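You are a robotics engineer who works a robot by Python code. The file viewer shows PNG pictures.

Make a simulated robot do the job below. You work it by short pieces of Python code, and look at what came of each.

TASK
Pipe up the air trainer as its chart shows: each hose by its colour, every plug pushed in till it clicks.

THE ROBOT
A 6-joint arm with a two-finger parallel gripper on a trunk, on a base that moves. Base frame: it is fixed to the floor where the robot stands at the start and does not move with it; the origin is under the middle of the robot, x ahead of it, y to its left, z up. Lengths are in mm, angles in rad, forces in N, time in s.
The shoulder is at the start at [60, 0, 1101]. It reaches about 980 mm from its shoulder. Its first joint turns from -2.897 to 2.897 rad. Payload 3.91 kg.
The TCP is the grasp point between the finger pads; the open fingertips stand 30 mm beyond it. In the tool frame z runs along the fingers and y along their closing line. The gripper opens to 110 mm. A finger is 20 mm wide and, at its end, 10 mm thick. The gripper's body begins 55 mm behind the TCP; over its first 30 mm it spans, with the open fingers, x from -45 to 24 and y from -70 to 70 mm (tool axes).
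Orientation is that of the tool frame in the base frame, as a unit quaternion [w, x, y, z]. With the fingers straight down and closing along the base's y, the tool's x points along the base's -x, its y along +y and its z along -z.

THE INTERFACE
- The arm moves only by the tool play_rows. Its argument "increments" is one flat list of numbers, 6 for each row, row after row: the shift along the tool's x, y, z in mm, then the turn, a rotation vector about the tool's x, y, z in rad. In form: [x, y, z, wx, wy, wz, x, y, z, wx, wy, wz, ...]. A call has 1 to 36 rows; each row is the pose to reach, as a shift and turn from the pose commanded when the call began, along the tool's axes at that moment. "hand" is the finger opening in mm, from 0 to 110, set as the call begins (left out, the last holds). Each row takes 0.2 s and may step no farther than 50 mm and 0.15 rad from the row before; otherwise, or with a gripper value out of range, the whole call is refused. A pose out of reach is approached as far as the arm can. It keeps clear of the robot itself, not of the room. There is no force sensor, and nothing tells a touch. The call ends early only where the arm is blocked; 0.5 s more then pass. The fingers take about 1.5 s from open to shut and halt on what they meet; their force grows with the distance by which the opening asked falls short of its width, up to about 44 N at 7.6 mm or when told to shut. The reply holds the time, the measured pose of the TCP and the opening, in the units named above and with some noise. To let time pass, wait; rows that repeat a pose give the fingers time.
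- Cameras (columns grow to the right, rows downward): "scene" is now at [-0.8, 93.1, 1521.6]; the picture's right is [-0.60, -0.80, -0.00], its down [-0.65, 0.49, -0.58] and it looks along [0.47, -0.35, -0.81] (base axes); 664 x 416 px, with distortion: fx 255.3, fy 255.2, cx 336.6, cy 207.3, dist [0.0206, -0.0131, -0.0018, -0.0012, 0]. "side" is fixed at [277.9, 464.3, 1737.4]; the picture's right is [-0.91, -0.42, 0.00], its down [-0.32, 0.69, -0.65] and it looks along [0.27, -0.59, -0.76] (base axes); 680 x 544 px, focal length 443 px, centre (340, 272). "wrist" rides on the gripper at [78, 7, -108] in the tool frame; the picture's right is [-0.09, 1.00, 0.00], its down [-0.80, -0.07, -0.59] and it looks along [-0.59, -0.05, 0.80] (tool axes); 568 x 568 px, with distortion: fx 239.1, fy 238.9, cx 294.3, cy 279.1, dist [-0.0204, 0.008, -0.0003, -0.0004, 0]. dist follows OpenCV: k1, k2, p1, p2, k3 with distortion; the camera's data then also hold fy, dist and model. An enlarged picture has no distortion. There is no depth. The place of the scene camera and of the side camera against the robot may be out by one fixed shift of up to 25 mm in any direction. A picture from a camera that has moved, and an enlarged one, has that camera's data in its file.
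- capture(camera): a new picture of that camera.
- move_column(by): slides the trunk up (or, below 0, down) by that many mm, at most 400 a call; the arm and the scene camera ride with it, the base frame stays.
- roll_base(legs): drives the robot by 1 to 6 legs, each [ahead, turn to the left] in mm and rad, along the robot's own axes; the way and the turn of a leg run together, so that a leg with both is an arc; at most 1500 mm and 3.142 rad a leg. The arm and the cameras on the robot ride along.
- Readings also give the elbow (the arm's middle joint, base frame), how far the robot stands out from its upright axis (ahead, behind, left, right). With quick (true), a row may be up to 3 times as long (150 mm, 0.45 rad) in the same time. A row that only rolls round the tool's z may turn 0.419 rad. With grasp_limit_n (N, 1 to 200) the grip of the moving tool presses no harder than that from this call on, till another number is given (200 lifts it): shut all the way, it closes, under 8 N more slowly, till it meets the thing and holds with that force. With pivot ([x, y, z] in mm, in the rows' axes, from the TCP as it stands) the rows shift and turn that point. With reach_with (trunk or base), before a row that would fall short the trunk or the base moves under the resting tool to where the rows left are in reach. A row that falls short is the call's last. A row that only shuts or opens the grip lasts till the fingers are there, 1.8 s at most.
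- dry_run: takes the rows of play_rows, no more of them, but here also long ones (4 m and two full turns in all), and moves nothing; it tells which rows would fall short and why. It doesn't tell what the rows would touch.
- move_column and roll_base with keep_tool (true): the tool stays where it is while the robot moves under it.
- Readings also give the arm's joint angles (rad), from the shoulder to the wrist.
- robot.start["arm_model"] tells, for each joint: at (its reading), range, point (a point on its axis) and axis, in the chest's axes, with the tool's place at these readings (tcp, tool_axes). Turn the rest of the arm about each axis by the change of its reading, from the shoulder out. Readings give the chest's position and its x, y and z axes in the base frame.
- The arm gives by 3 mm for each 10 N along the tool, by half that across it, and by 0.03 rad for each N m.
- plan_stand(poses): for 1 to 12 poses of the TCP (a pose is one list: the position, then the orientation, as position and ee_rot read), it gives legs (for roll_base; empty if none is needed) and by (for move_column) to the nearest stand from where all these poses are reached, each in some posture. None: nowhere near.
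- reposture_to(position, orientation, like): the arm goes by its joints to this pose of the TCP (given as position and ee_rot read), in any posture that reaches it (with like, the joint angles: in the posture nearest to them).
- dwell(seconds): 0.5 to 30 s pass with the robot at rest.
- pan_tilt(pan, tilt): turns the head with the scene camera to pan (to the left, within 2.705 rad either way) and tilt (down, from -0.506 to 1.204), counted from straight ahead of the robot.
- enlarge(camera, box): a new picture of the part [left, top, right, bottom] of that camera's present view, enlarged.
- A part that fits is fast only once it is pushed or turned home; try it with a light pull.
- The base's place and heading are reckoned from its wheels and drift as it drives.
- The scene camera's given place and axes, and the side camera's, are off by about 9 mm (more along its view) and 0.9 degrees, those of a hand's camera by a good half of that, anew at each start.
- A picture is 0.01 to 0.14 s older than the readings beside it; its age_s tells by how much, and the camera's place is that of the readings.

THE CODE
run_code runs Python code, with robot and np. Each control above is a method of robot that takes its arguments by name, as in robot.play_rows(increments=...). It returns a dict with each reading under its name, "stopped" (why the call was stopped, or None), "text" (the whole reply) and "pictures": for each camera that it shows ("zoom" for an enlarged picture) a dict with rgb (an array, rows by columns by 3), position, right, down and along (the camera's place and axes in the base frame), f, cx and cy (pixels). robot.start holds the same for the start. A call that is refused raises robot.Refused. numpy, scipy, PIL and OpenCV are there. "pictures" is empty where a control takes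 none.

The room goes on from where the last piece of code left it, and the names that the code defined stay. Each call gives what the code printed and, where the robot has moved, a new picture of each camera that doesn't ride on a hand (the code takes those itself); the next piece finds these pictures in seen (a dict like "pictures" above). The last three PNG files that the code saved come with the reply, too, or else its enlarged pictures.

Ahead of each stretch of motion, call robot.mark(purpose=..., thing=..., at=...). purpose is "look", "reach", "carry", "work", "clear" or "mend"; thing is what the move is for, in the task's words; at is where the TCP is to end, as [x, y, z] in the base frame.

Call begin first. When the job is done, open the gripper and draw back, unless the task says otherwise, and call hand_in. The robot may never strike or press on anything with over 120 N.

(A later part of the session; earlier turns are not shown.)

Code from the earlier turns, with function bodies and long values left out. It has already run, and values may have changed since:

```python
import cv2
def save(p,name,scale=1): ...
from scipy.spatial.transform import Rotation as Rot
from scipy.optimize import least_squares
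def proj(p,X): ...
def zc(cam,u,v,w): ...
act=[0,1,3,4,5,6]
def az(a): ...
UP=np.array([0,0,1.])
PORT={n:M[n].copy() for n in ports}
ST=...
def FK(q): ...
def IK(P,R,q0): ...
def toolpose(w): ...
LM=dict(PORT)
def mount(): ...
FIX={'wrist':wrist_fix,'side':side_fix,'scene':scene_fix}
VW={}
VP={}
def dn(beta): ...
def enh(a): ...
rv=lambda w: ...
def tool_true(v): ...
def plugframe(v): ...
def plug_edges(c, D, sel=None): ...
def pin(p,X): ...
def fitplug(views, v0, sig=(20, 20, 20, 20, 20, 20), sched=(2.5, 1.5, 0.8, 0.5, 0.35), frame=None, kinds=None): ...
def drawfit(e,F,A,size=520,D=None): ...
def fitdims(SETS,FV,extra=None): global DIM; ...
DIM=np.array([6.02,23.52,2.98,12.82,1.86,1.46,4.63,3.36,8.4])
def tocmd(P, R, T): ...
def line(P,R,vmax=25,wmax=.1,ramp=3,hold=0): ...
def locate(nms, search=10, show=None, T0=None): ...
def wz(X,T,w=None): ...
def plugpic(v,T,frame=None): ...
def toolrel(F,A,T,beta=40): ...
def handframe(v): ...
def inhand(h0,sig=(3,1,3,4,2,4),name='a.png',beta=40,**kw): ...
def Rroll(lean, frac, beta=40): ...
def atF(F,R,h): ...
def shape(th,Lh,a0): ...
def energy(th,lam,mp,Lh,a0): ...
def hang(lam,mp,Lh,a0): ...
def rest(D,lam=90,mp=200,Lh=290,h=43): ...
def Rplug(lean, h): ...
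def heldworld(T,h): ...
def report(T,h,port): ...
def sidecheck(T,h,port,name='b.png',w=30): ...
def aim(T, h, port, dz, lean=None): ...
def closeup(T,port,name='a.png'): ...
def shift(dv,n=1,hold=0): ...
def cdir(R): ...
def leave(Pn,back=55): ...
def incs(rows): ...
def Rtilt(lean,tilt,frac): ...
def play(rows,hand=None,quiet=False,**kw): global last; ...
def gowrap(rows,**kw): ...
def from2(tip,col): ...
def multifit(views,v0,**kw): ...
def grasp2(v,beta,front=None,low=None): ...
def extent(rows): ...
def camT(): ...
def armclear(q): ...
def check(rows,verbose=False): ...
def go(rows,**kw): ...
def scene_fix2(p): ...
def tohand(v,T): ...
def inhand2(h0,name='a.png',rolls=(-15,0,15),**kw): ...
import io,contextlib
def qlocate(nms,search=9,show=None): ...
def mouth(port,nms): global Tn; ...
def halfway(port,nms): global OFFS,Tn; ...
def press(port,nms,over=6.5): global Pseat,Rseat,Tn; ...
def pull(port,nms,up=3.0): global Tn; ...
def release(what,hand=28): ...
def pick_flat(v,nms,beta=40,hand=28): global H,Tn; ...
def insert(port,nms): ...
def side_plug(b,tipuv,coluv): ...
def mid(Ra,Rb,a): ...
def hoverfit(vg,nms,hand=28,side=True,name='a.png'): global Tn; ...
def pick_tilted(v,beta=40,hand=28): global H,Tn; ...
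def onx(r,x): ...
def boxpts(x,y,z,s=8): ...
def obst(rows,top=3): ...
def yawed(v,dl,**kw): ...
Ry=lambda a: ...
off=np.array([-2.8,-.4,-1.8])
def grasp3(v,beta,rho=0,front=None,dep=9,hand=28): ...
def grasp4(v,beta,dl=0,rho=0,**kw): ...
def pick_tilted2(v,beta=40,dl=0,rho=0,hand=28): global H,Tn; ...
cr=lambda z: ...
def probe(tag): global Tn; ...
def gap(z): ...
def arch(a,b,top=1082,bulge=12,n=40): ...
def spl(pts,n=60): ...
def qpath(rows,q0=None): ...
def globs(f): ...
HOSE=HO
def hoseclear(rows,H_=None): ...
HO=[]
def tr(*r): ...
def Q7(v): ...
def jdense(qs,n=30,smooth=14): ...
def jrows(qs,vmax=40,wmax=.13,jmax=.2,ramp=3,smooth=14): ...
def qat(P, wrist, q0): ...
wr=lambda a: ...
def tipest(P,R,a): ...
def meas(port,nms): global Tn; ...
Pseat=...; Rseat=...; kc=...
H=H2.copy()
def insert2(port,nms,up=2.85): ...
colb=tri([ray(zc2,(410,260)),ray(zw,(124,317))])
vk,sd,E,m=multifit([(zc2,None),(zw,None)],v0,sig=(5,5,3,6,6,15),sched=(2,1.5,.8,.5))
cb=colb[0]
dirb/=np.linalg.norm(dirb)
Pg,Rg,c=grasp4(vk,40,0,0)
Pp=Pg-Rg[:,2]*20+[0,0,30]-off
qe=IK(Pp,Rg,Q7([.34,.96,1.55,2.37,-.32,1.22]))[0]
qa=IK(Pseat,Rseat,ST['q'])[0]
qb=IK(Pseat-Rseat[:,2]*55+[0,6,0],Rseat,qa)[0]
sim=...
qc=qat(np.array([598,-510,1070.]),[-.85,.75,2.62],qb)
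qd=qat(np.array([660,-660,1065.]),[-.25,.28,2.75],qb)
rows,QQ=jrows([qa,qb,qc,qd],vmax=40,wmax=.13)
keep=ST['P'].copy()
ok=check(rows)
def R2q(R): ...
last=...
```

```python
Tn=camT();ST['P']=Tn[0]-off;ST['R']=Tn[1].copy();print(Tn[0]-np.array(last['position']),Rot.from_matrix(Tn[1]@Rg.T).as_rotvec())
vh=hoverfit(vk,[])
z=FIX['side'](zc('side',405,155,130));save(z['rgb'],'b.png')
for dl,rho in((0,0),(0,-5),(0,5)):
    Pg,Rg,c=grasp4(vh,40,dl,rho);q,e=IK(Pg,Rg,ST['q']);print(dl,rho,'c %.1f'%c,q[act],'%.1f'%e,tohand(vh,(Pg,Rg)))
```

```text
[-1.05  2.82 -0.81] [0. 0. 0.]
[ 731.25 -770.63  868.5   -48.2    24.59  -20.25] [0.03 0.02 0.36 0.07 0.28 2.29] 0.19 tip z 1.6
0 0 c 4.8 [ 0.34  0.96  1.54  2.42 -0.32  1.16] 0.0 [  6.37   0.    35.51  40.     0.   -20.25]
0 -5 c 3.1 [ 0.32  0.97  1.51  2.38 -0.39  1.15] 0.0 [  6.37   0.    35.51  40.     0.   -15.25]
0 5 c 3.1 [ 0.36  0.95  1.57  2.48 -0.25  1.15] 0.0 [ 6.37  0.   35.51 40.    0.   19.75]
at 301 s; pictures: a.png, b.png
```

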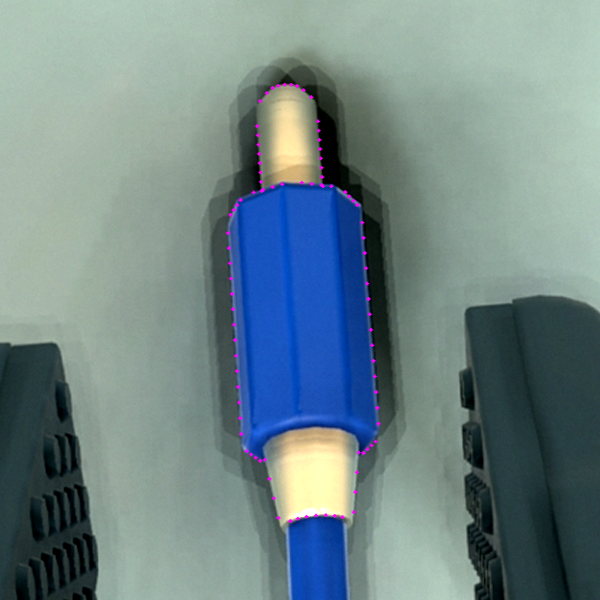

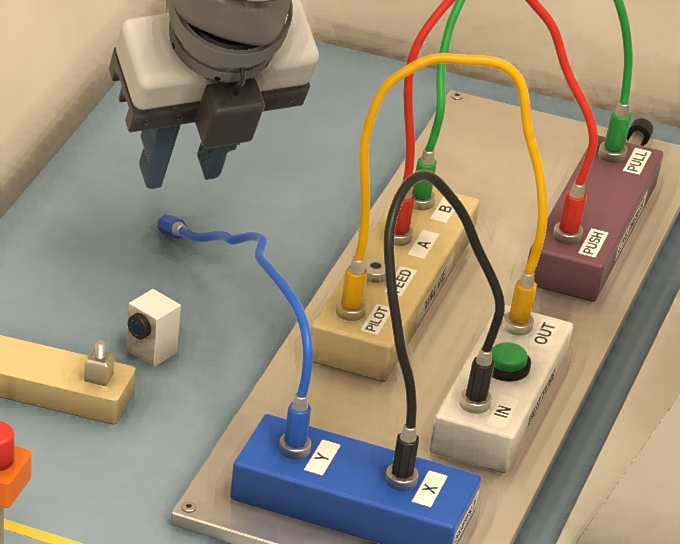

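```python
Pg,Rg,c=grasp4(vh,40,0,-5)
P_,R_=tocmd(Pg+[0,0,12]-Rg[:,2]*4,Rg,Tn)
if go(line(P_,R_,vmax=14)) is not None:
    vh2=hoverfit(vh,[],name='c.png')
    v2=pick_tilted2(vh2,40,0,-5);print(H,last['grip_width'])
```

```text
rows 5 ik err 0.0 max dq 0.04 joint margin 0.31 arm-chart 177 xmax 768 ymin -800 zmin 882 chart 250 q end [ 0.32  0.94  1.52  2.42 -0.41  1.11]
t 302.5 cmd [ 720.22 -752.08  915.18] meas-cmd [-2.82 -2.62 -1.78] rot mrad [ 4.55 -7.62 -0.45] grip 28.0 q [ 0.33  0.95  1.52  2.41 -0.4   1.11]
[ 731.13 -771.4   869.8   -48.13   25.83   -7.67] [0.02 0.02 0.45 0.07 0.39 0.78] 0.29 tip z 2.6
clearance 4.7
rows 3 ik err 0.0 max dq 0.01 joint margin 0.41 arm-chart 169 xmax 771 ymin -800 zmin 867 chart 263 q end [ 0.32  0.98  1.49  2.45 -0.42  1.07]
t 303.5 cmd [ 721.06 -753.79  900.6 ] meas-cmd [-2.46 -1.81 -1.6 ] rot mrad [-2.95 -1.42  2.34] grip 28.0 q [ 0.33  0.98  1.5   2.43 -0.41  1.08]
[ 732.68 -771.67  869.16  -48.06   24.83  -26.94] 0.49
in hand [  6.74  -0.11  36.29  40.75   0.18 -21.47] front beyond lead 2.6, axis above corner 8.6 side -0.2
t 304.4 cmd [ 721.17 -753.68  900.59] meas-cmd [-1.97 -2.92 -0.59] rot mrad [-2.95 -1.42  2.34] grip 11.8 q [ 0.33  0.98  1.5   2.43 -0.41  1.08]
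   [  6.41   0.01  36.85  41.08  -0.21 -20.87] 0.32
   [ 6.53  0.03 36.58 40.76 -0.24  4.48] 0.29
in tool: front 31.97 side 0.03 low 18.94 | beta 40.76 yaw -0.24
[ 6.53  0.03 36.58 40.76 -0.24  4.48] 11.8
at 304 s; pictures: scene, side, c.png, b.png, a.png
```

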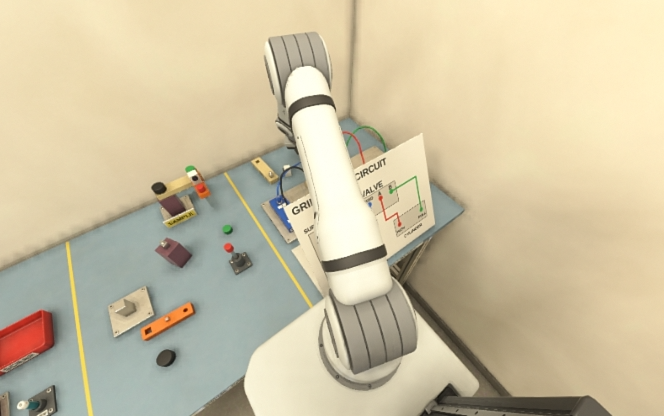

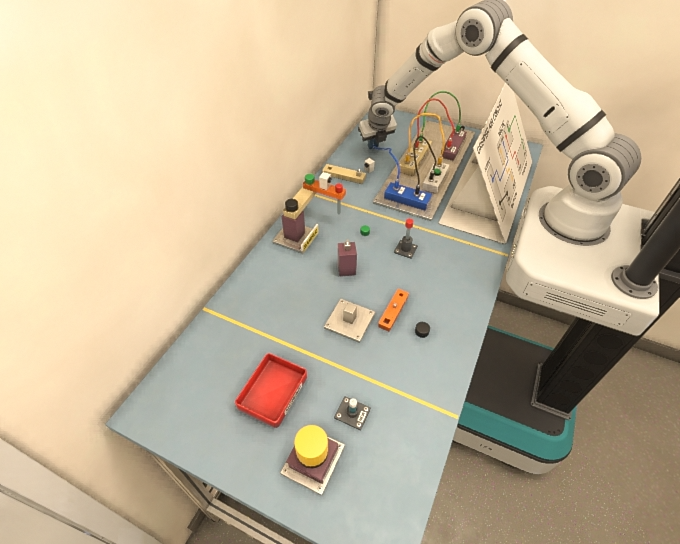

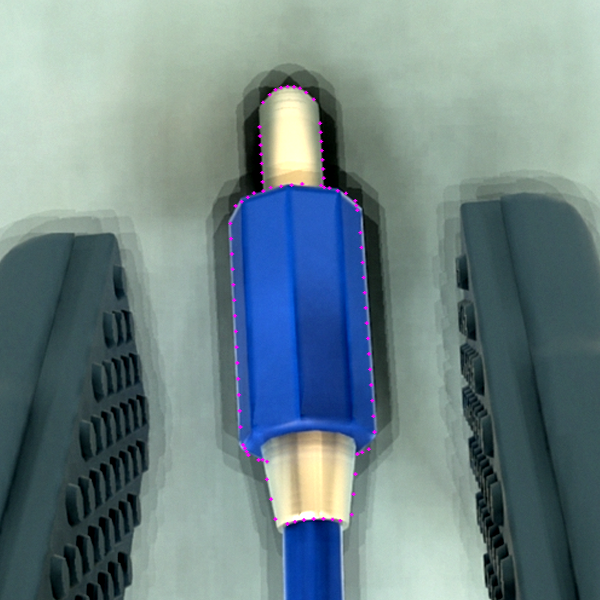

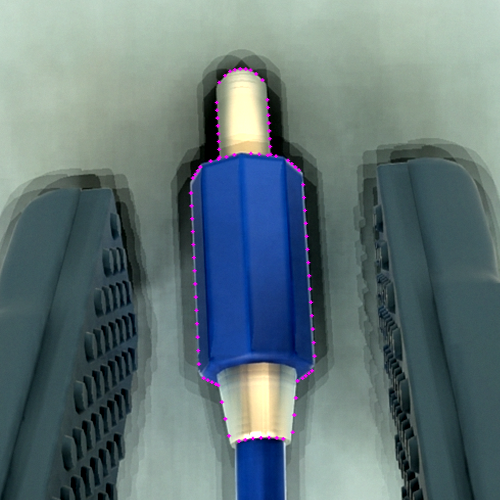

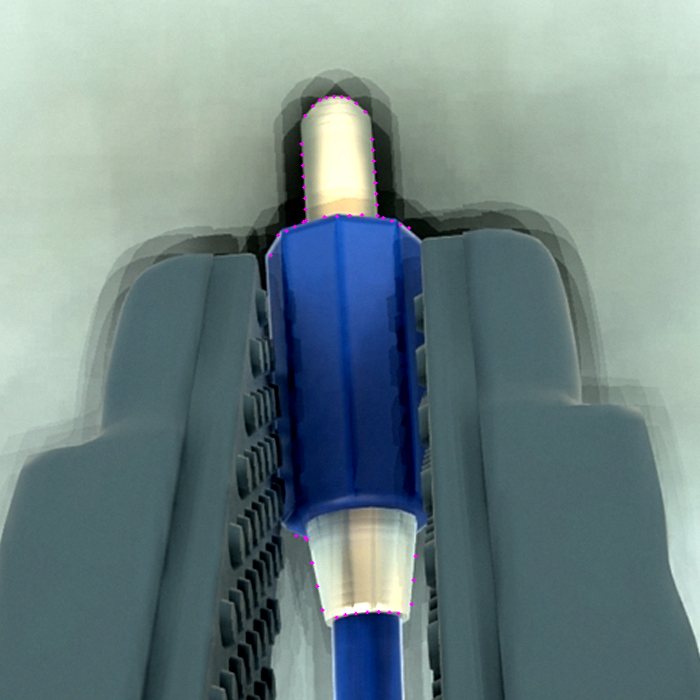

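```python
H=np.array([6.47,.02,36.7,40.9,-.22,-20.])
HOSE.pop('blue',None)
def qatF(F_,wrist,q0):
    s_=least_squares(lambda v:(lambda T_:T_[0]+T_[1]@H[:3]-F_)(FK(Q7(np.r_[v,wrist]))),q0[act][:3]);return Q7(np.r_[s_.x,wrist])
L=18;Re=Rplug(L,H);Pe=atF(PORT['FEED']+[0,0,12.8+14]-off,Re,H)[0]
qa=IK(ST['P'],ST['R'],ST['q'])[0];qe=IK(Pe,Re,Q7([.3,1.06,1.29,2.7,-1.4,-.45]))[0];q4=IK(Pe+[8,0,20],Re,qe)[0]
wr=lambda a:(qa[act]*(1-a)+q4[act]*a)[3:]
qs=[qa,qatF(np.array([724,-764,920.]),wr(.06),qa),qatF(np.array([680,-748,965.]),wr(.45),qa),qatF(np.array([625,-737,970.]),wr(.88),qa),q4,qe]
rows,QQ=jrows(qs,vmax=24,wmax=.12,jmax=.16)
print(check(rows),obst(rows,3),hoseclear(rows));print(QQ[::2][:,act]);print([round(np.linalg.norm(P_+R_@H[:3]-PORT['Y'])) for P_,R_ in rows])
print([hoseclear([r_])['yellow'][0] for r_ in rows]);print([hoseclear([r_])['red'][0] for r_ in rows])
print(robot.dry_run(increments=incs(rows))['text'])
```

```text
rows 18 ik err 0.0 max dq 0.12 joint margin 0.11 arm-chart 158 xmax 793 ymin -798 zmin 874 chart 246 q end [ 0.3   1.02  1.27  2.75 -1.47 -0.44]
True {'cube': 53, 'button': 90, 'tanbar': 97} {'yellow': (12, 17), 'red': (14, 17), 'green': (58, 17), 'black': (101, 17)}
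[[ 0.32  0.96  1.5   2.45 -0.43  1.05]
 [ 0.31  0.89  1.53  2.47 -0.5   0.95]
 [ 0.29  0.86  1.51  2.52 -0.67  0.72]
 [ 0.27  0.85  1.47  2.56 -0.83  0.49]
 [ 0.27  0.86  1.42  2.61 -1.    0.27]
 [ 0.27  0.89  1.36  2.65 -1.15  0.05]
 [ 0.27  0.93  1.29  2.7  -1.31 -0.16]
 [ 0.29  0.97  1.25  2.73 -1.44 -0.36]
 [ 0.3   1.02  1.26  2.75 -1.49 -0.45]]
[278, 274, 268, 262, 256, 251, 245, 239, 234, 229, 223, 218, 212, 206, 199, 192, 187, 186]
[66, 68, 66, 66, 67, 66, 66, 67, 66, 65, 64, 54, 43, 33, 23, 16, 13, 12]
[73, 73, 72, 71, 72, 74, 78, 79, 73, 66, 60, 55, 48, 41, 32, 21, 15, 14]
every row is in reach
at 304 s; pictures: scene, side
```

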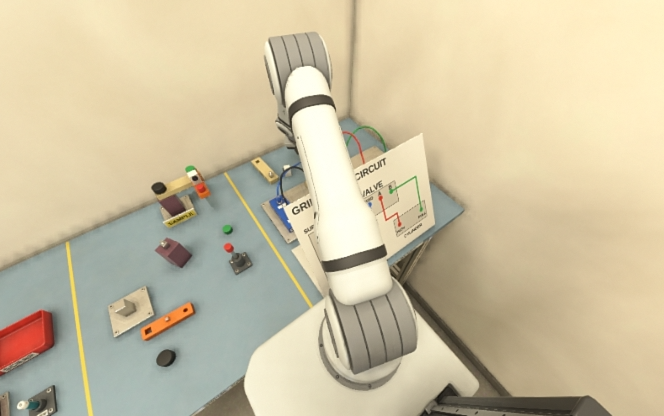

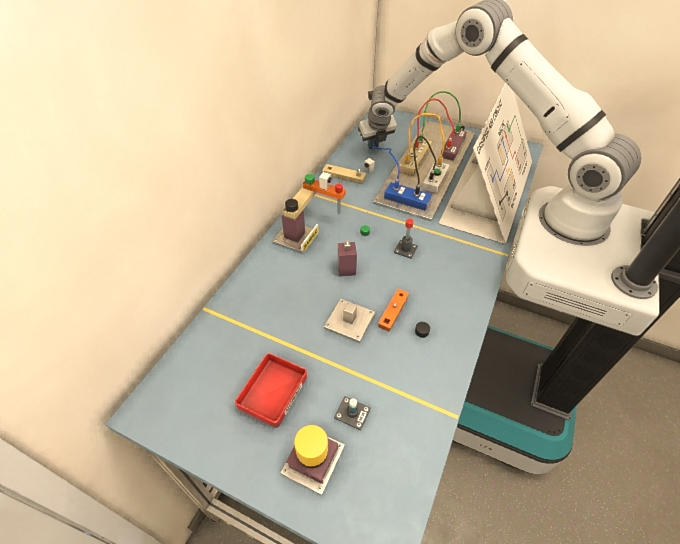

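```python
wx=max(FK(q_)[2][5][0] for q_ in QQ);print('wrist centre x max',wx)
if wx<765:
    robot.mark(purpose='carry',thing='blue plug to valve FEED',at=[float(x) for x in Pe])
    if go(rows) is not None:
        NM=['FEED','ts1','ts2','ts3','ts4']
        Tn=locate(NM,search=9)
        H2,_=inhand2(H,rolls=(H[5],0),sig=(1.5,1,1.5,1.5,1,5));report(Tn,H2,'FEED');print(last['grip_width'])
        z=FIX['side'](zc('side',405,140,150));save(z['rgb'],'b.png')
        save(robot.capture(camera='wrist')['pictures']['wrist']['rgb'][::-1,::-1],'c.png')
```

```text
wrist centre x max 735.0928230994657
rows 18 ik err 0.0 max dq 0.12 joint margin 0.11 arm-chart 158 xmax 793 ymin -798 zmin 874 chart 246 q end [ 0.3   1.02  1.27  2.75 -1.47 -0.44]
t 308.6 cmd [ 599.23 -727.12  965.52] meas-cmd [-2.73 -3.38 -1.92] rot mrad [-0.52 -4.55 -5.91] grip 11.8 q [ 0.31  1.02  1.28  2.75 -1.46 -0.44]
FEED [-1.8   0.34  0.  ] r3.69 S0.85 sd0.05 
ts1 [ 9.11 -8.29  0.  ] r1.86 S0.27 sd0.31 REJ
ts4 [ 8.29 -2.44  0.  ] r1.52 S0.22 sd0.44 REJ
locate 1 corr [ 0.7  -0.6  -0.84 -0.13 -0.22  0.05] rms 0.01 true-cmd [-2.18 -2.8  -1.19] [-1.4  -4.05 -6.76]
   [  6.33   0.07  37.1   41.62   0.15 -22.11] 0.40
   [ 6.27  0.06 37.21 41.78  0.16 -0.94] 0.40
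in tool: front 31.93 side 0.06 low 20.12 | beta 41.78 yaw 0.16
tip - FEED [ 0.53 -2.55 14.27] axis [  1.19  -0.18 -57.29]
11.8
at 309 s; pictures: scene, side, a.png, b.png, c.png
```

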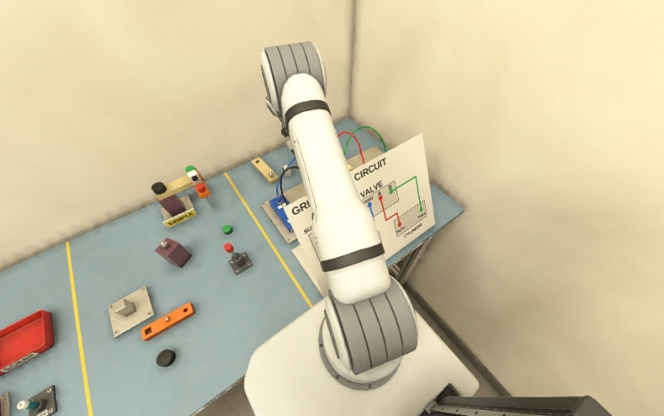

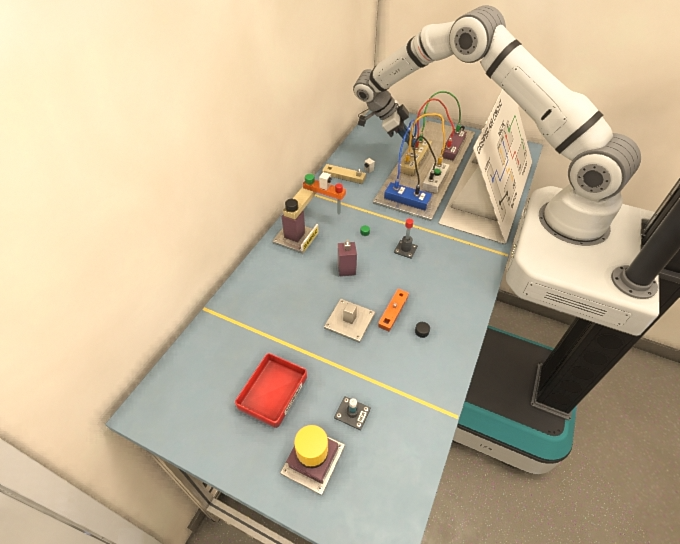

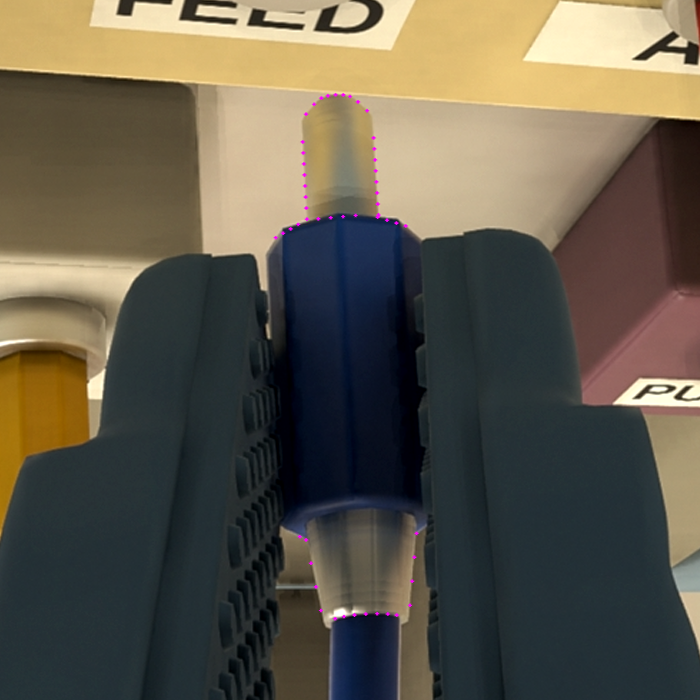

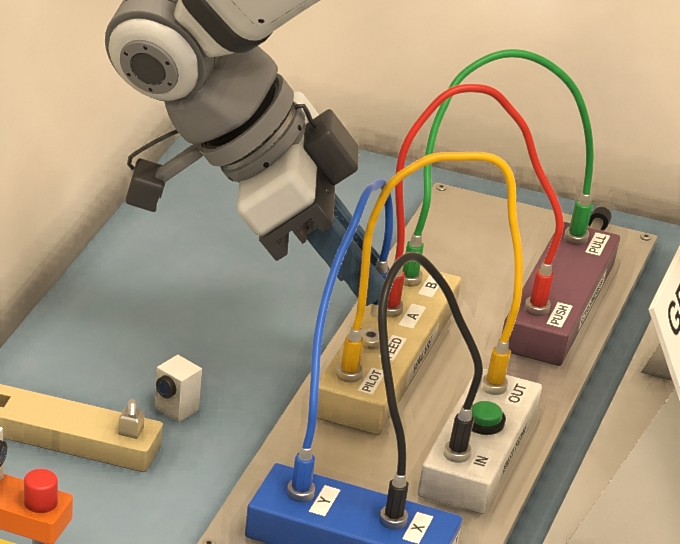

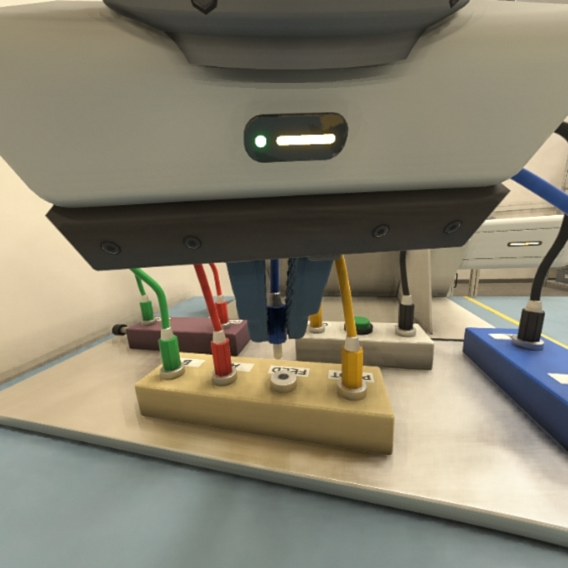

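```python
ims=[];SEAT={}
for n in ('PILOT','A','B'):
    v0=np.r_[PORT[n],18,90,0];zz=plugpic(v0,Tn)
    v,sd,E,m=multifit([(zz,(Tn,11.8))],v0,sig=(2,2,2,.01,.5,15),sched=(2,1.5,.8,.5,.35));print(n,v[:3]-PORT[n],v[3:],sd,'%.2f'%m);SEAT[n]=v
    ims.append(drawfit(E[0],*plugframe(v),450)[::-1,::-1])
save(np.hstack(ims),'a.png')
```

```text
PILOT [ 0.42 -0.17  0.3 ] [18.   89.89 19.09] [0.21 0.03 0.14 0.01 0.18 0.49] 0.35
A [0.82 0.47 1.1 ] [ 18.    89.99 -13.35] [0.32 0.19 0.22 0.01 0.32 0.67] 0.76
B [-0.69  0.76  0.39] [18.   89.14  4.99] [0.23 0.21 0.15 0.01 0.28 1.92] 0.74
at 309 s; pictures: a.png
```

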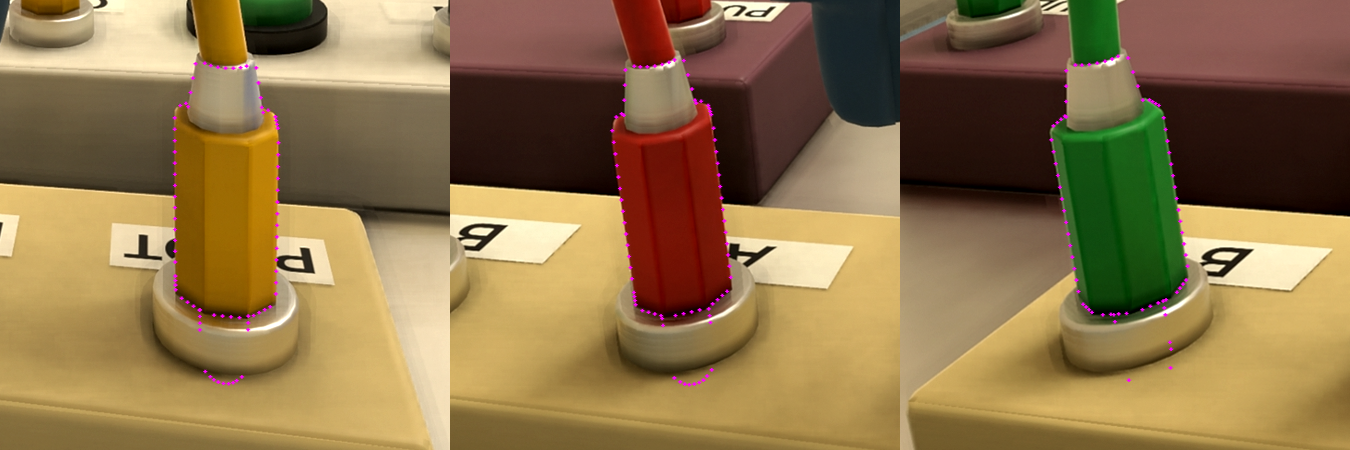

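```python
KIN=(0,1,2,5,6)
SEATROLL={n:v[5] for n,v in SEAT.items()}
def locate2(nms,seated,show=None):
    with contextlib.redirect_stdout(io.StringIO()): T1=locate(nms,search=9)
    v=list(VW)[-1];P0_,R0_=toolpose(VW[v]);t_,m_=mount();G=[h for h in HO if h[1]==v]
    X_=[LM[h[2]] for h in G];xy=[h[3] for h in G];w_=[1.]*len(G);ims=[]
    for n in seated:
        v0=np.r_[PORT[n],18,90,SEATROLL[n]];zz=plugpic(v0,T1)
        vv,sd,E,m=fitplug([(zz,(T1,11.8))],v0,sig=(2,2,2,.01,.5,5),sched=(2.5,1.5,.8,.5,.35),kinds=KIN)
        F_,A_=plugframe(vv);c_=(F_-14*A_[:,0]-zz['position'])@np.array([zz['right'],zz['down'],zz['along']]).T
        if m<1: X_.append(PORT[n]+[0,0,14]);xy.append(c_[:2]/c_[2]);w_.append(.5)
        if show: ims.append(drawfit(E[0],*plugframe(vv),450)[::-1,::-1])
    X_=np.array(X_).reshape(-1,3);xy=np.array(xy).reshape(-1,2);w_=np.array(w_)[:,None]
    def f(x):
        R_=rv(x[3:])@R0_;c_=(X_-P0_-x[:3]-R_@t_)@(R_@m_);return np.r_[((c_[:,:2]/c_[:,2:]-xy)*1434/.6*w_).ravel(),x/[1.5,1.5,1.5,.003,.003,.003]]
    s_=least_squares(f,np.zeros(6),x_scale='jac',loss='soft_l1',f_scale=2);VP[v]=s_.x;T_=tool_true(v)
    print('locate2',len(X_),'corr',s_.x*[1,1,1,1e3,1e3,1e3],'res',s_.fun[:-6].round(1),'true-cmd',T_[0]-ST['P'])
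    if show: save(np.hstack(ims),show)
    return T_
Tn=locate2(['FEED'],['PILOT','A','B'],'a.png')
for h in (H,H2): report(Tn,h,'FEED')
H2b,_=inhand2(H2,name='b.png',rolls=(-20,-10,20),sig=(1.5,1,1.5,1.5,1,5));report(Tn,H2b,'FEED')
```

```text
locate2 4 corr [-0.7  -1.71 -0.47 -1.84 -0.34  0.95] res [ 0.2 -0.3  0.4  0.3 -3.   0.1  1.1  0.3] true-cmd [-1.46 -2.46 -1.08]
tip - FEED [ 1.58 -2.16 14.61] axis [  0.28  -0.06 -57.3 ]
tip - FEED [ 1.34 -2.37 14.36] axis [  1.23  -0.14 -57.29]
   [  6.33   0.08  37.15  41.68   0.15 -22.13] 0.38
   [  6.29   0.08  37.21  41.74   0.15 -20.27] 0.42
   [ 6.34  0.09 37.12 41.65  0.15 22.09] 0.39
in tool: front 31.95 side 0.08 low 19.97 | beta 41.68 yaw 0.15
tip - FEED [ 1.41 -2.37 14.37] axis [  1.13  -0.17 -57.29]
at 309 s; pictures: a.png, b.png
```

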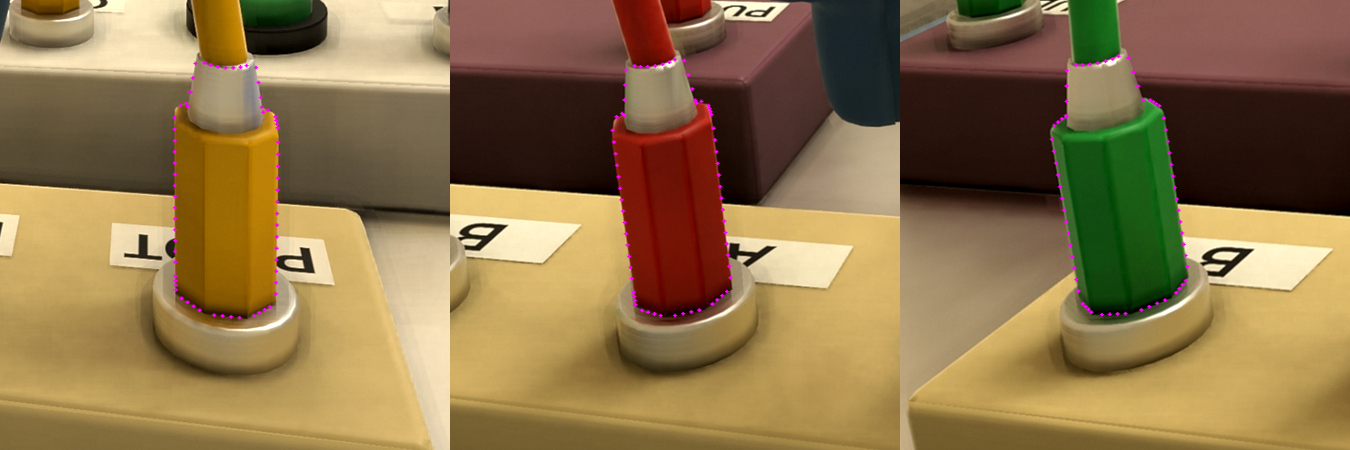

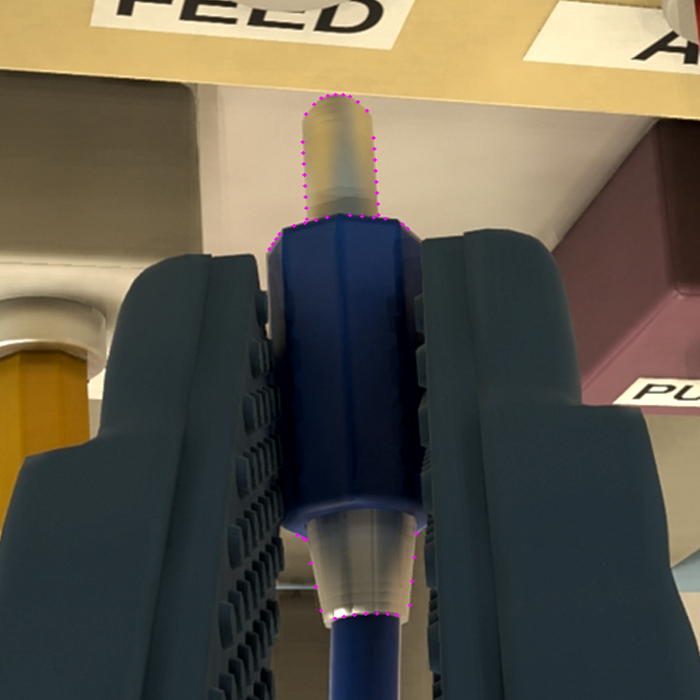

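```python
qlocate0=qlocate
def qlocate(nms,search=9,show=None): return locate2(nms,['PILOT','A','B'])
NM=['FEED']
H=(H+H2b)/2;H[5]=-21;H[:3]+=.45*dn(H[3])[1];print(H)
WHAT='blue plug into valve FEED'
e=mouth('FEED',NM);sidecheck(Tn,H,'FEED','b.png')
if np.hypot(*e[:2])<2:
    e=halfway('FEED',NM);print('force %.1f'%((Tn[0]-ST['P']-OFFS)[2]/kc))
```

```text
[  6.06   0.05  37.22  41.29  -0.03 -21.  ]
locate2 4 corr [ 1.07 -0.65  0.1   0.06  0.16  3.12] res [ 0.1  0.3  0.2 -0.2 -1.8 -0.4  1.4 -0.1] true-cmd [-1.98 -1.95 -1.28]
tip - FEED [-0.54  0.27  3.84] axis [ -0.04  -0.26 -57.3 ]
locate2 3 corr [ 0.81 -0.72  0.16 -1.81 -0.06  1.97] res [ 0.3 -0.1 -1.8 -0.1  1.3  0.3] true-cmd [-1.44 -1.97  0.14]
tip - FEED [ 0.43  0.17 -5.05] axis [ -0.11   0.17 -57.3 ]
force 6.0
at 312 s; pictures: scene, side, b.png, a.png
```

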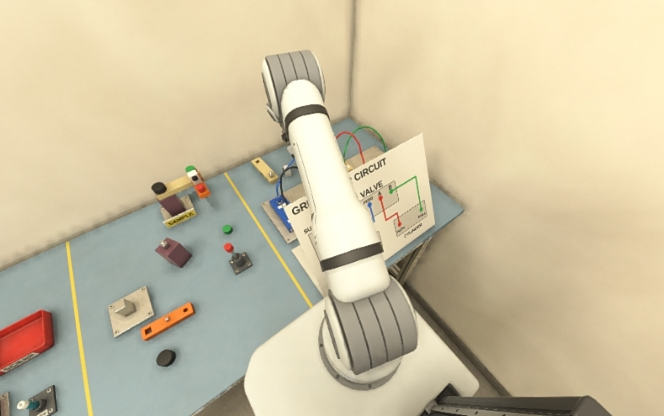

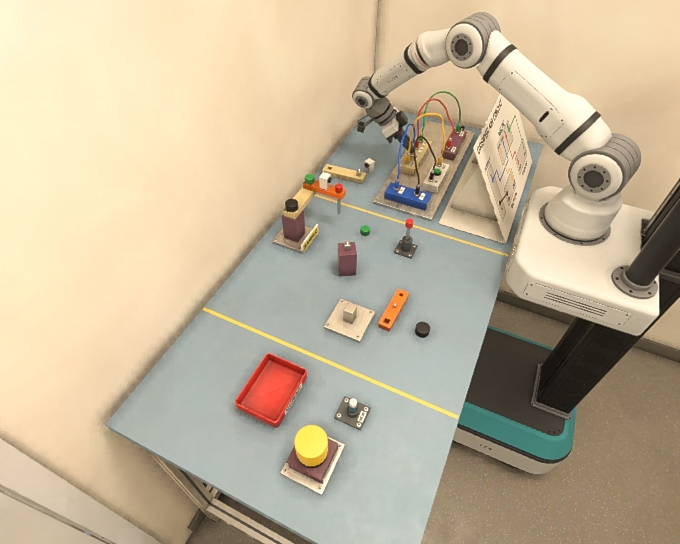

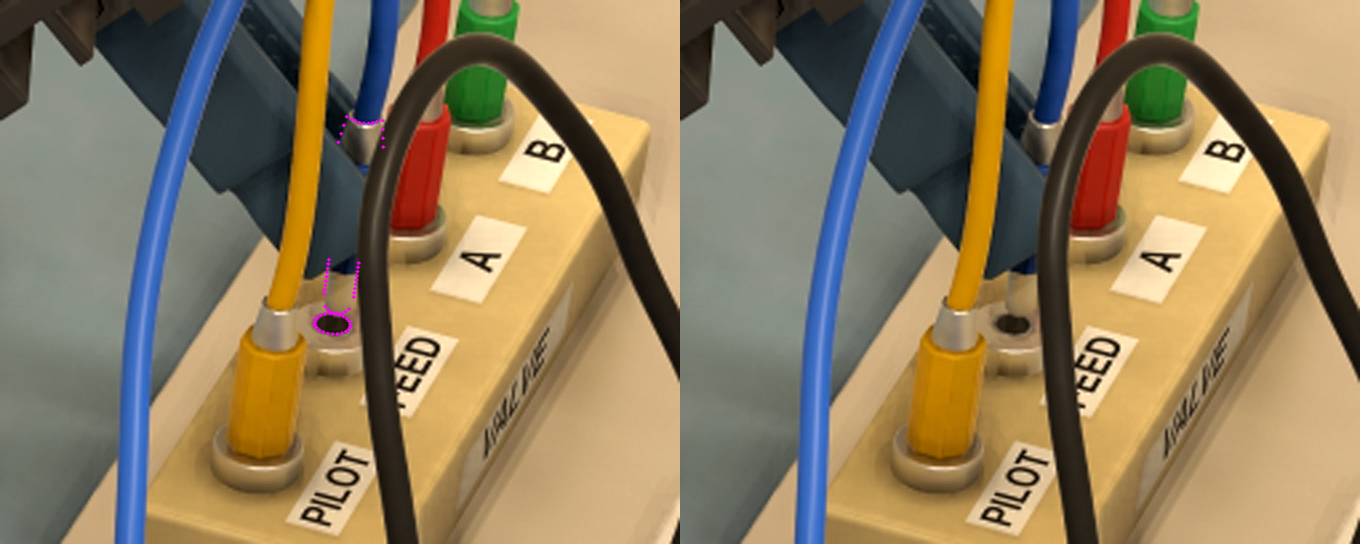

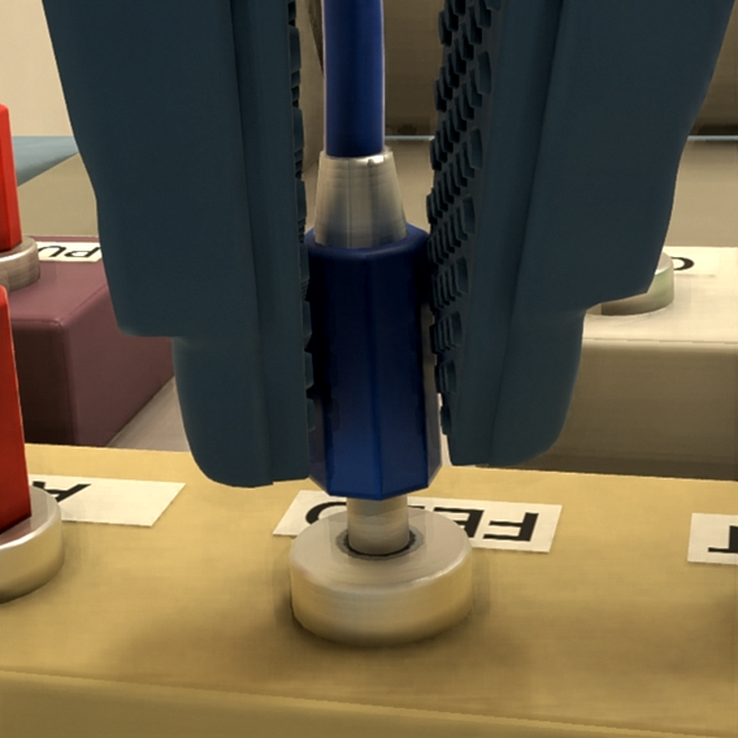

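```python
t1,zp=press('FEED',NM)
if t1[2]<-12.1:
    t2,zq=pull('FEED',NM,2.85);print('moved',t2-t1)
```

```text
locate2 2 corr [ 0.16 -1.25  1.59 -0.47  0.1   0.22] res [0.  0.  0.1 0.1] true-cmd [ 0.68 -1.44  5.43]
tip - FEED [  0.74   0.11 -12.54] axis [  0.11   0.16 -57.3 ]
press force about 29 N
locate2 3 corr [-0.15  0.03  0.31 -2.36  0.05  1.82] res [ 0.4 -0.2 -2.5 -0.   1.5  0.2] true-cmd [-2.49 -2.45 -3.96]
tip - FEED [  0.42   0.21 -12.62] axis [  0.13   0.45 -57.3 ]
pull force about 11 N
moved [-0.32  0.1  -0.07]
at 314 s; pictures: scene, side, b.png, c.png
```

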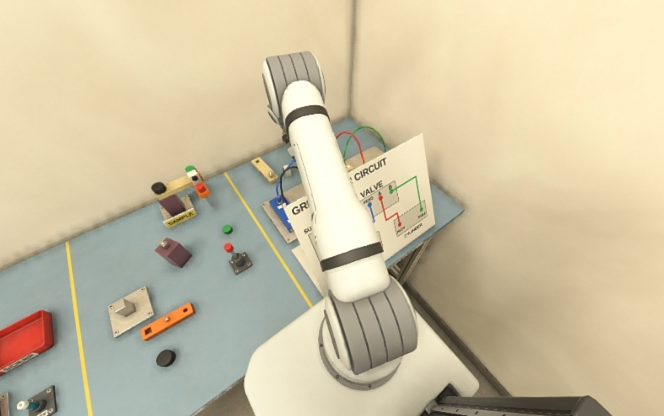

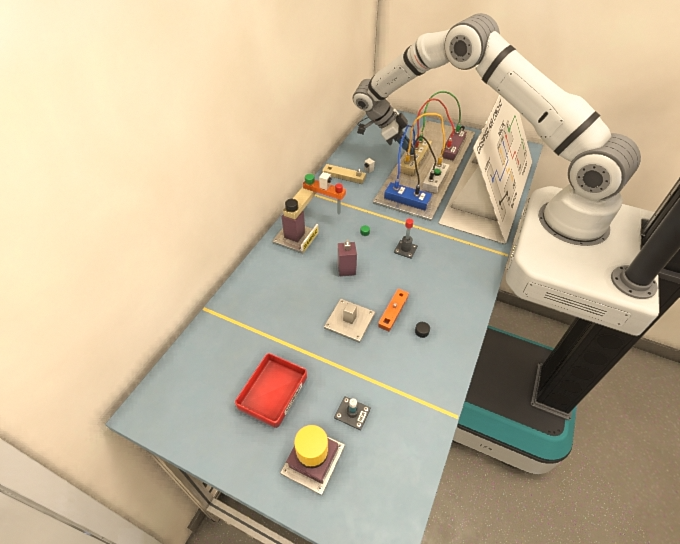

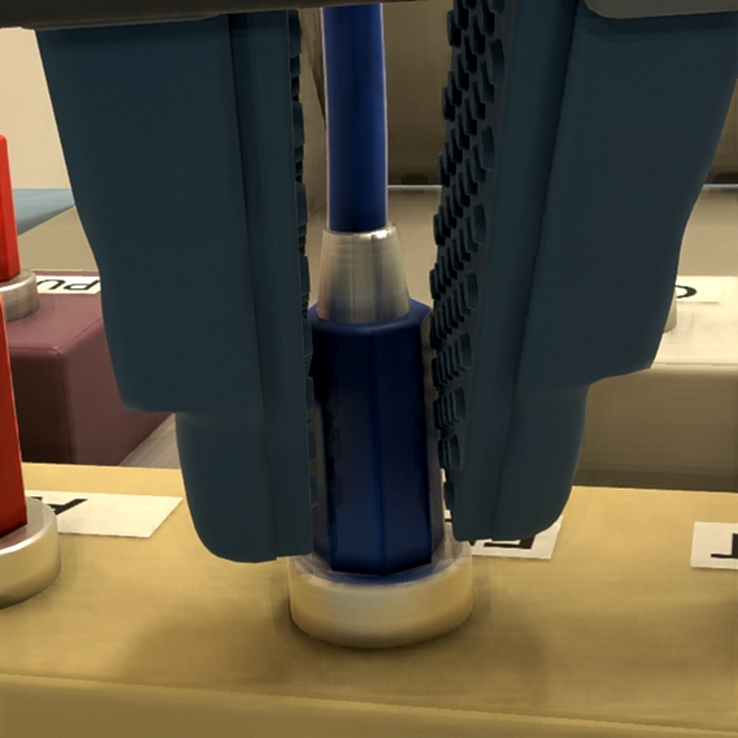

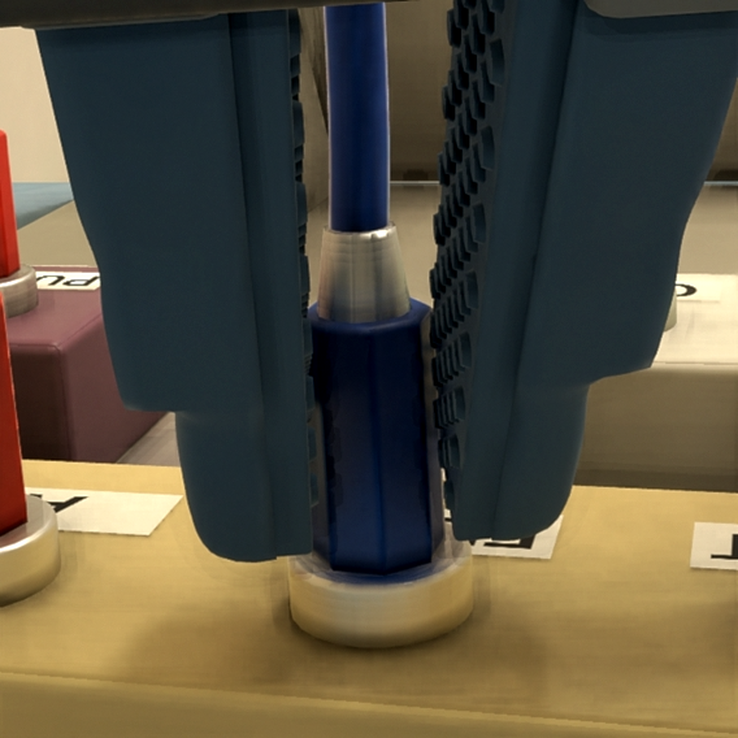

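```python
def crop(n,T_,half=26,size=420):
    zz=wz(PORT[n]+[0,0,10],T_,568/6);uv=proj(zz,PORT[n]+[0,0,12])[0];dist=(PORT[n]-zz['position'])@zz['along'];s_=zz['f']/dist*half
    c_=cv2.getRectSubPix(np.ascontiguousarray(zz['rgb']),(int(2*s_),int(2*s_)),(float(uv[0]),float(uv[1])));c_=cv2.resize(c_,(size,size),interpolation=cv2.INTER_CUBIC)[::-1,::-1].copy();cv2.putText(c_,n,(5,20),0,.7,(255,0,255),2);return c_,zz
cs_=[crop(n,Tn)[0] for n in ('PULL','PUSH','OUT','IN','X','Y')]
save(np.vstack([np.hstack(cs_[:3]),np.hstack(cs_[3:])]),'a.png')
```

```text
at 314 s; pictures: a.png
```

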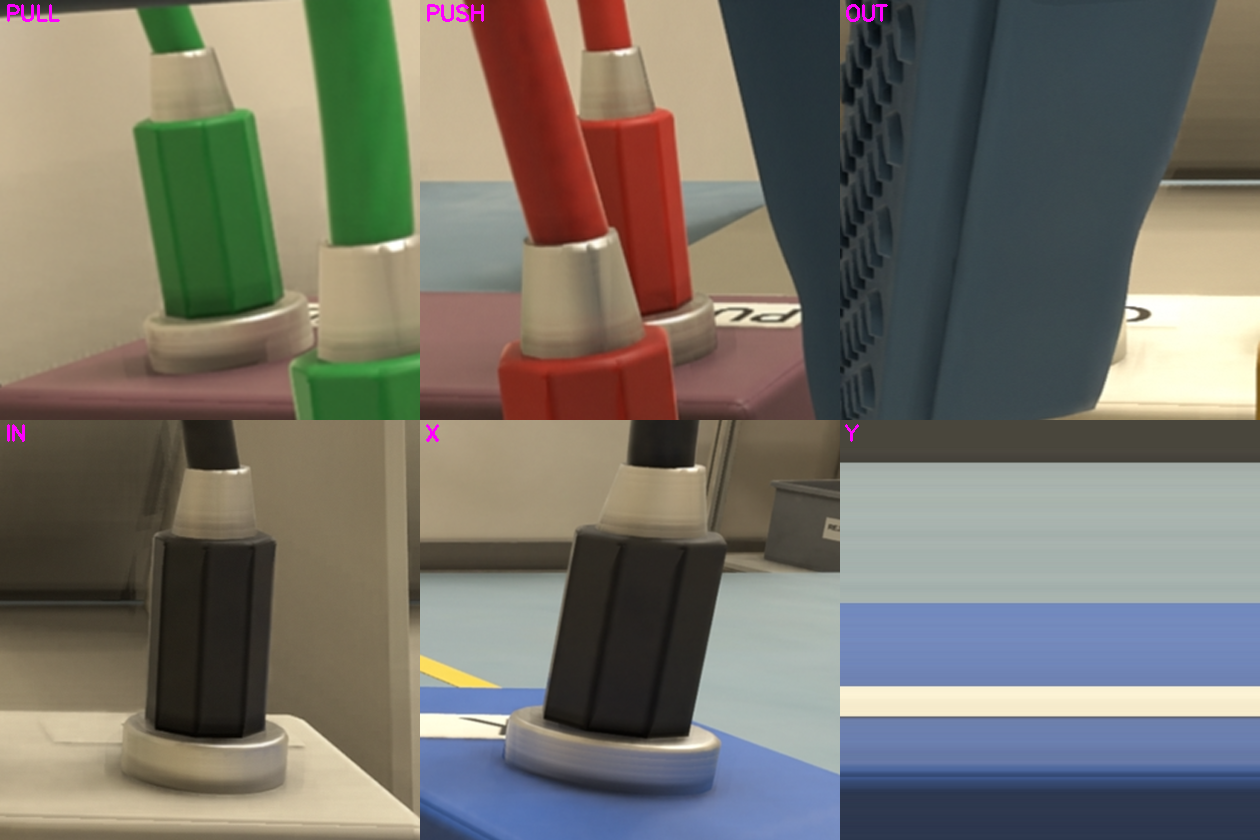

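```python
from scipy.ndimage import map_coordinates,gaussian_filter1d
def gap(n,T_,hand=11.8,span=(-50,50),r=8.9):
    v0=np.r_[PORT[n],18,90,0];zz=plugpic(v0,T_);best=None
    def fr(u):   # position free only across the line of sight
        d_=PORT[n]-zz['position'];d_[2]=0;d_/=np.linalg.norm(d_);return plugframe(np.r_[PORT[n]+u[0]*np.cross(UP,d_)+u[1]*d_+u[2]*UP,18,90,u[5]])
    for ro in(-15,0,15):
        o=fitplug([(zz,(T_,hand))],[0,0,0,0,0,ro],sig=(3,.05,3,1,1,15),sched=(2.5,1.5,.8,.5,.35),frame=fr,kinds=KIN)
        if best is None or o[3]<best[3]: best=o
    u,sd,E,m=best;F_,A_=fr(u);c_=zz['position']-F_;a0=np.degrees(np.arctan2(c_[1],c_[0]));zs_=np.arange(-8.5,-2.5,.05);hs=[];im=enh(zz['rgb']).copy();pts=[]
    for a_ in np.linspace(*span,21):
        X_=F_+r*az(a0+a_)+zs_[:,None]*UP;uv=proj(zz,X_);I_=np.array([map_coordinates(zz['rgb'][...,k].astype(float),[uv[:,1],uv[:,0]],order=1) for k in range(3)])
        g=np.linalg.norm(gaussian_filter1d(I_,3,axis=1,order=1),axis=0);k=np.argmax(g[10:-10])+10;hs.append(zs_[k]);pts.append(uv[k])
    P_,_,K_,_=plug_edges(c_@A_,DIM);Q_=proj(zz,(F_+P_@A_.T)[np.isin(K_,KIN)])
    for a_ in list(pts)+list(Q_): cv2.circle(im,(int(a_[0]*16),int(a_[1]*16)),14,(255,0,255),-1,cv2.LINE_AA,4)
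    uv=proj(zz,F_+[0,0,12])[0];s_=zz['f']/((F_-zz['position'])@zz['along'])*26
    cimg=cv2.resize(cv2.getRectSubPix(np.ascontiguousarray(im),(int(2*s_),int(2*s_)),(float(uv[0]),float(uv[1]))),(400,400),interpolation=cv2.INTER_CUBIC)[::-1,::-1].copy();cv2.putText(cimg,n,(5,20),0,.7,(255,0,255),2)
    print('%-6s plug over block %.2f (iqr %.2f) fit %.2f  dz in map %.2f'%(n,-np.median(hs),np.subtract(*np.percentile(hs,[75,25])),m,u[2]));return cimg
cs_=[gap(n,Tn) for n in ('PILOT','A','B','IN','X','PULL')]
save(np.vstack([np.hstack(cs_[:3]),np.hstack(cs_[3:])]),'a.png')
```

```text
PILOT  plug over block 6.25 (iqr 0.75) fit 0.42  dz in map -0.04
A      plug over block 6.55 (iqr 0.35) fit 0.96  dz in map -0.04
B      plug over block 6.20 (iqr 0.10) fit 1.16  dz in map -0.08
IN     plug over block 6.30 (iqr 0.60) fit 0.74  dz in map 0.13
X      plug over block 6.80 (iqr 0.10) fit 0.64  dz in map 0.28
PULL   plug over block 6.15 (iqr 0.55) fit 0.25  dz in map -0.15
at 314 s; pictures: a.png
```

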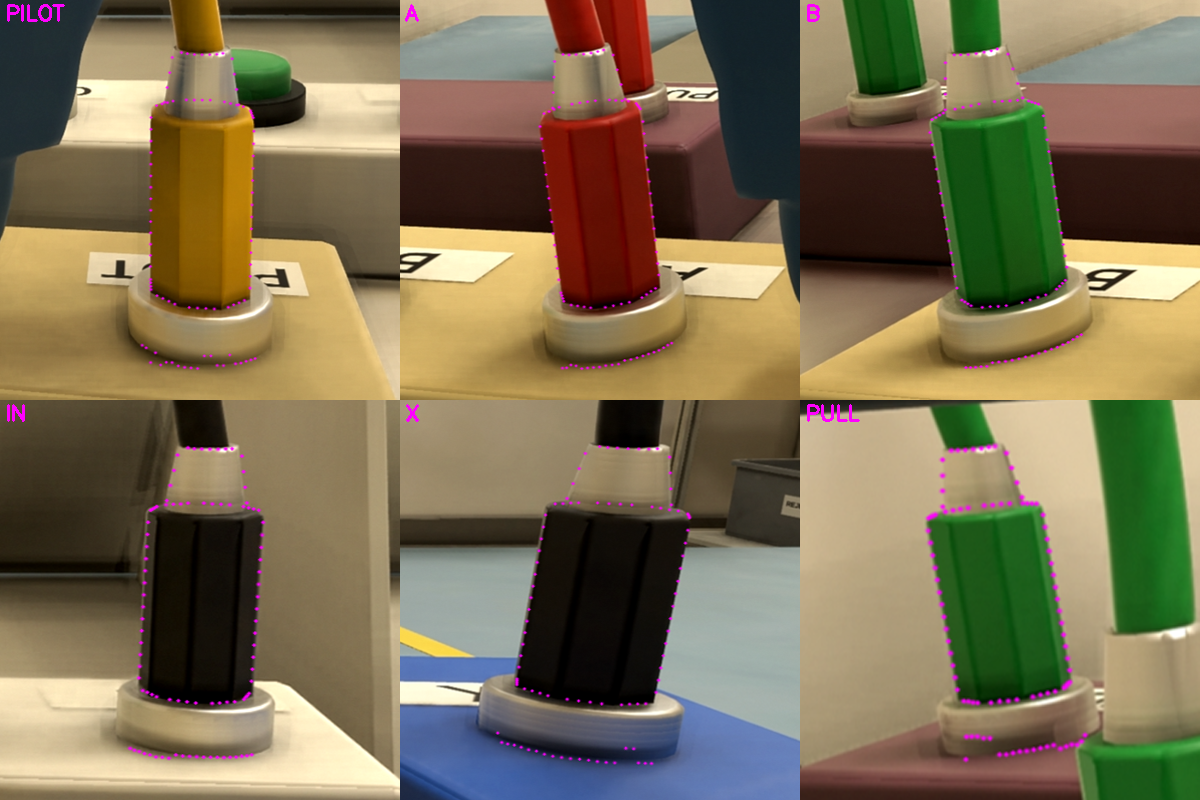

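```python
keep=ST['P'].copy();ST['P']=Pseat.copy()
Pb=Pseat-Rseat[:,2]*60
rows=line(Pb,Rseat,vmax=22);ok=check(rows);print(hoseclear(rows),obst(rows));ST['P']=keep
if ok:
    release('blue plug in valve FEED',hand=23)
    gowrap(rows)
    SEATROLL['FEED']=0
    Tn=locate2([],['PILOT','A','B'])
    save(robot.capture(camera='wrist')['pictures']['wrist']['rgb'][::-1,::-1],'c.png')
    cs_=[gap(n,Tn,23) for n in ('Y','X','IN','OUT','PILOT','FEED','A','B','PUSH','PULL')]
    save(np.vstack([np.hstack(cs_[:5]),np.hstack(cs_[5:])]),'a.png')
```

```text
rows 5 ik err 0.0 max dq 0.04 joint margin 0.08 arm-chart 142 xmax 803 ymin -778 zmin 914 chart 259 q end [ 0.27  1.08  1.09  2.78 -1.61 -0.47]
{'yellow': (10, 0), 'red': (19, 0), 'green': (61, 0), 'black': (110, 0)} {'cube': 57, 'button': 86, 'tanbar': 94}
t 315.9 cmd [ 637.06 -713.27  983.3 ] meas-cmd [-2.16 -2.43 -1.5 ] rot mrad [-1.8   0.02 -2.36] grip 22.8 q [ 0.27  1.08  1.09  2.77 -1.6  -0.47]
locate2 3 corr [ 0.5  -1.88  0.09 -1.06 -0.1   1.65] res [ 0.4 -0.  -1.8 -0.   1.2  0.1] true-cmd [-1.37 -2.1  -0.78]
Y      plug over block 6.65 (iqr 1.20) fit 0.46  dz in map 0.00
X      plug over block 7.05 (iqr 0.20) fit 0.44  dz in map 0.19
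IN     plug over block 6.35 (iqr 0.85) fit 0.55  dz in map -0.06
OUT    plug over block 5.65 (iqr 2.85) fit 0.48  dz in map 2.54
PILOT  plug over block 6.70 (iqr 0.65) fit 0.43  dz in map -0.09
FEED   plug over block 6.80 (iqr 0.65) fit 0.36  dz in map -0.27
A      plug over block 6.30 (iqr 0.65) fit 0.86  dz in map -0.08
B      plug over block 6.25 (iqr 0.65) fit 1.23  dz in map -0.06
PUSH   plug over block 7.25 (iqr 1.70) fit 0.42  dz in map -0.07
PULL   plug over block 6.15 (iqr 0.05) fit 0.36  dz in map -0.16
at 316 s; pictures: scene, side, c.png, a.png
```

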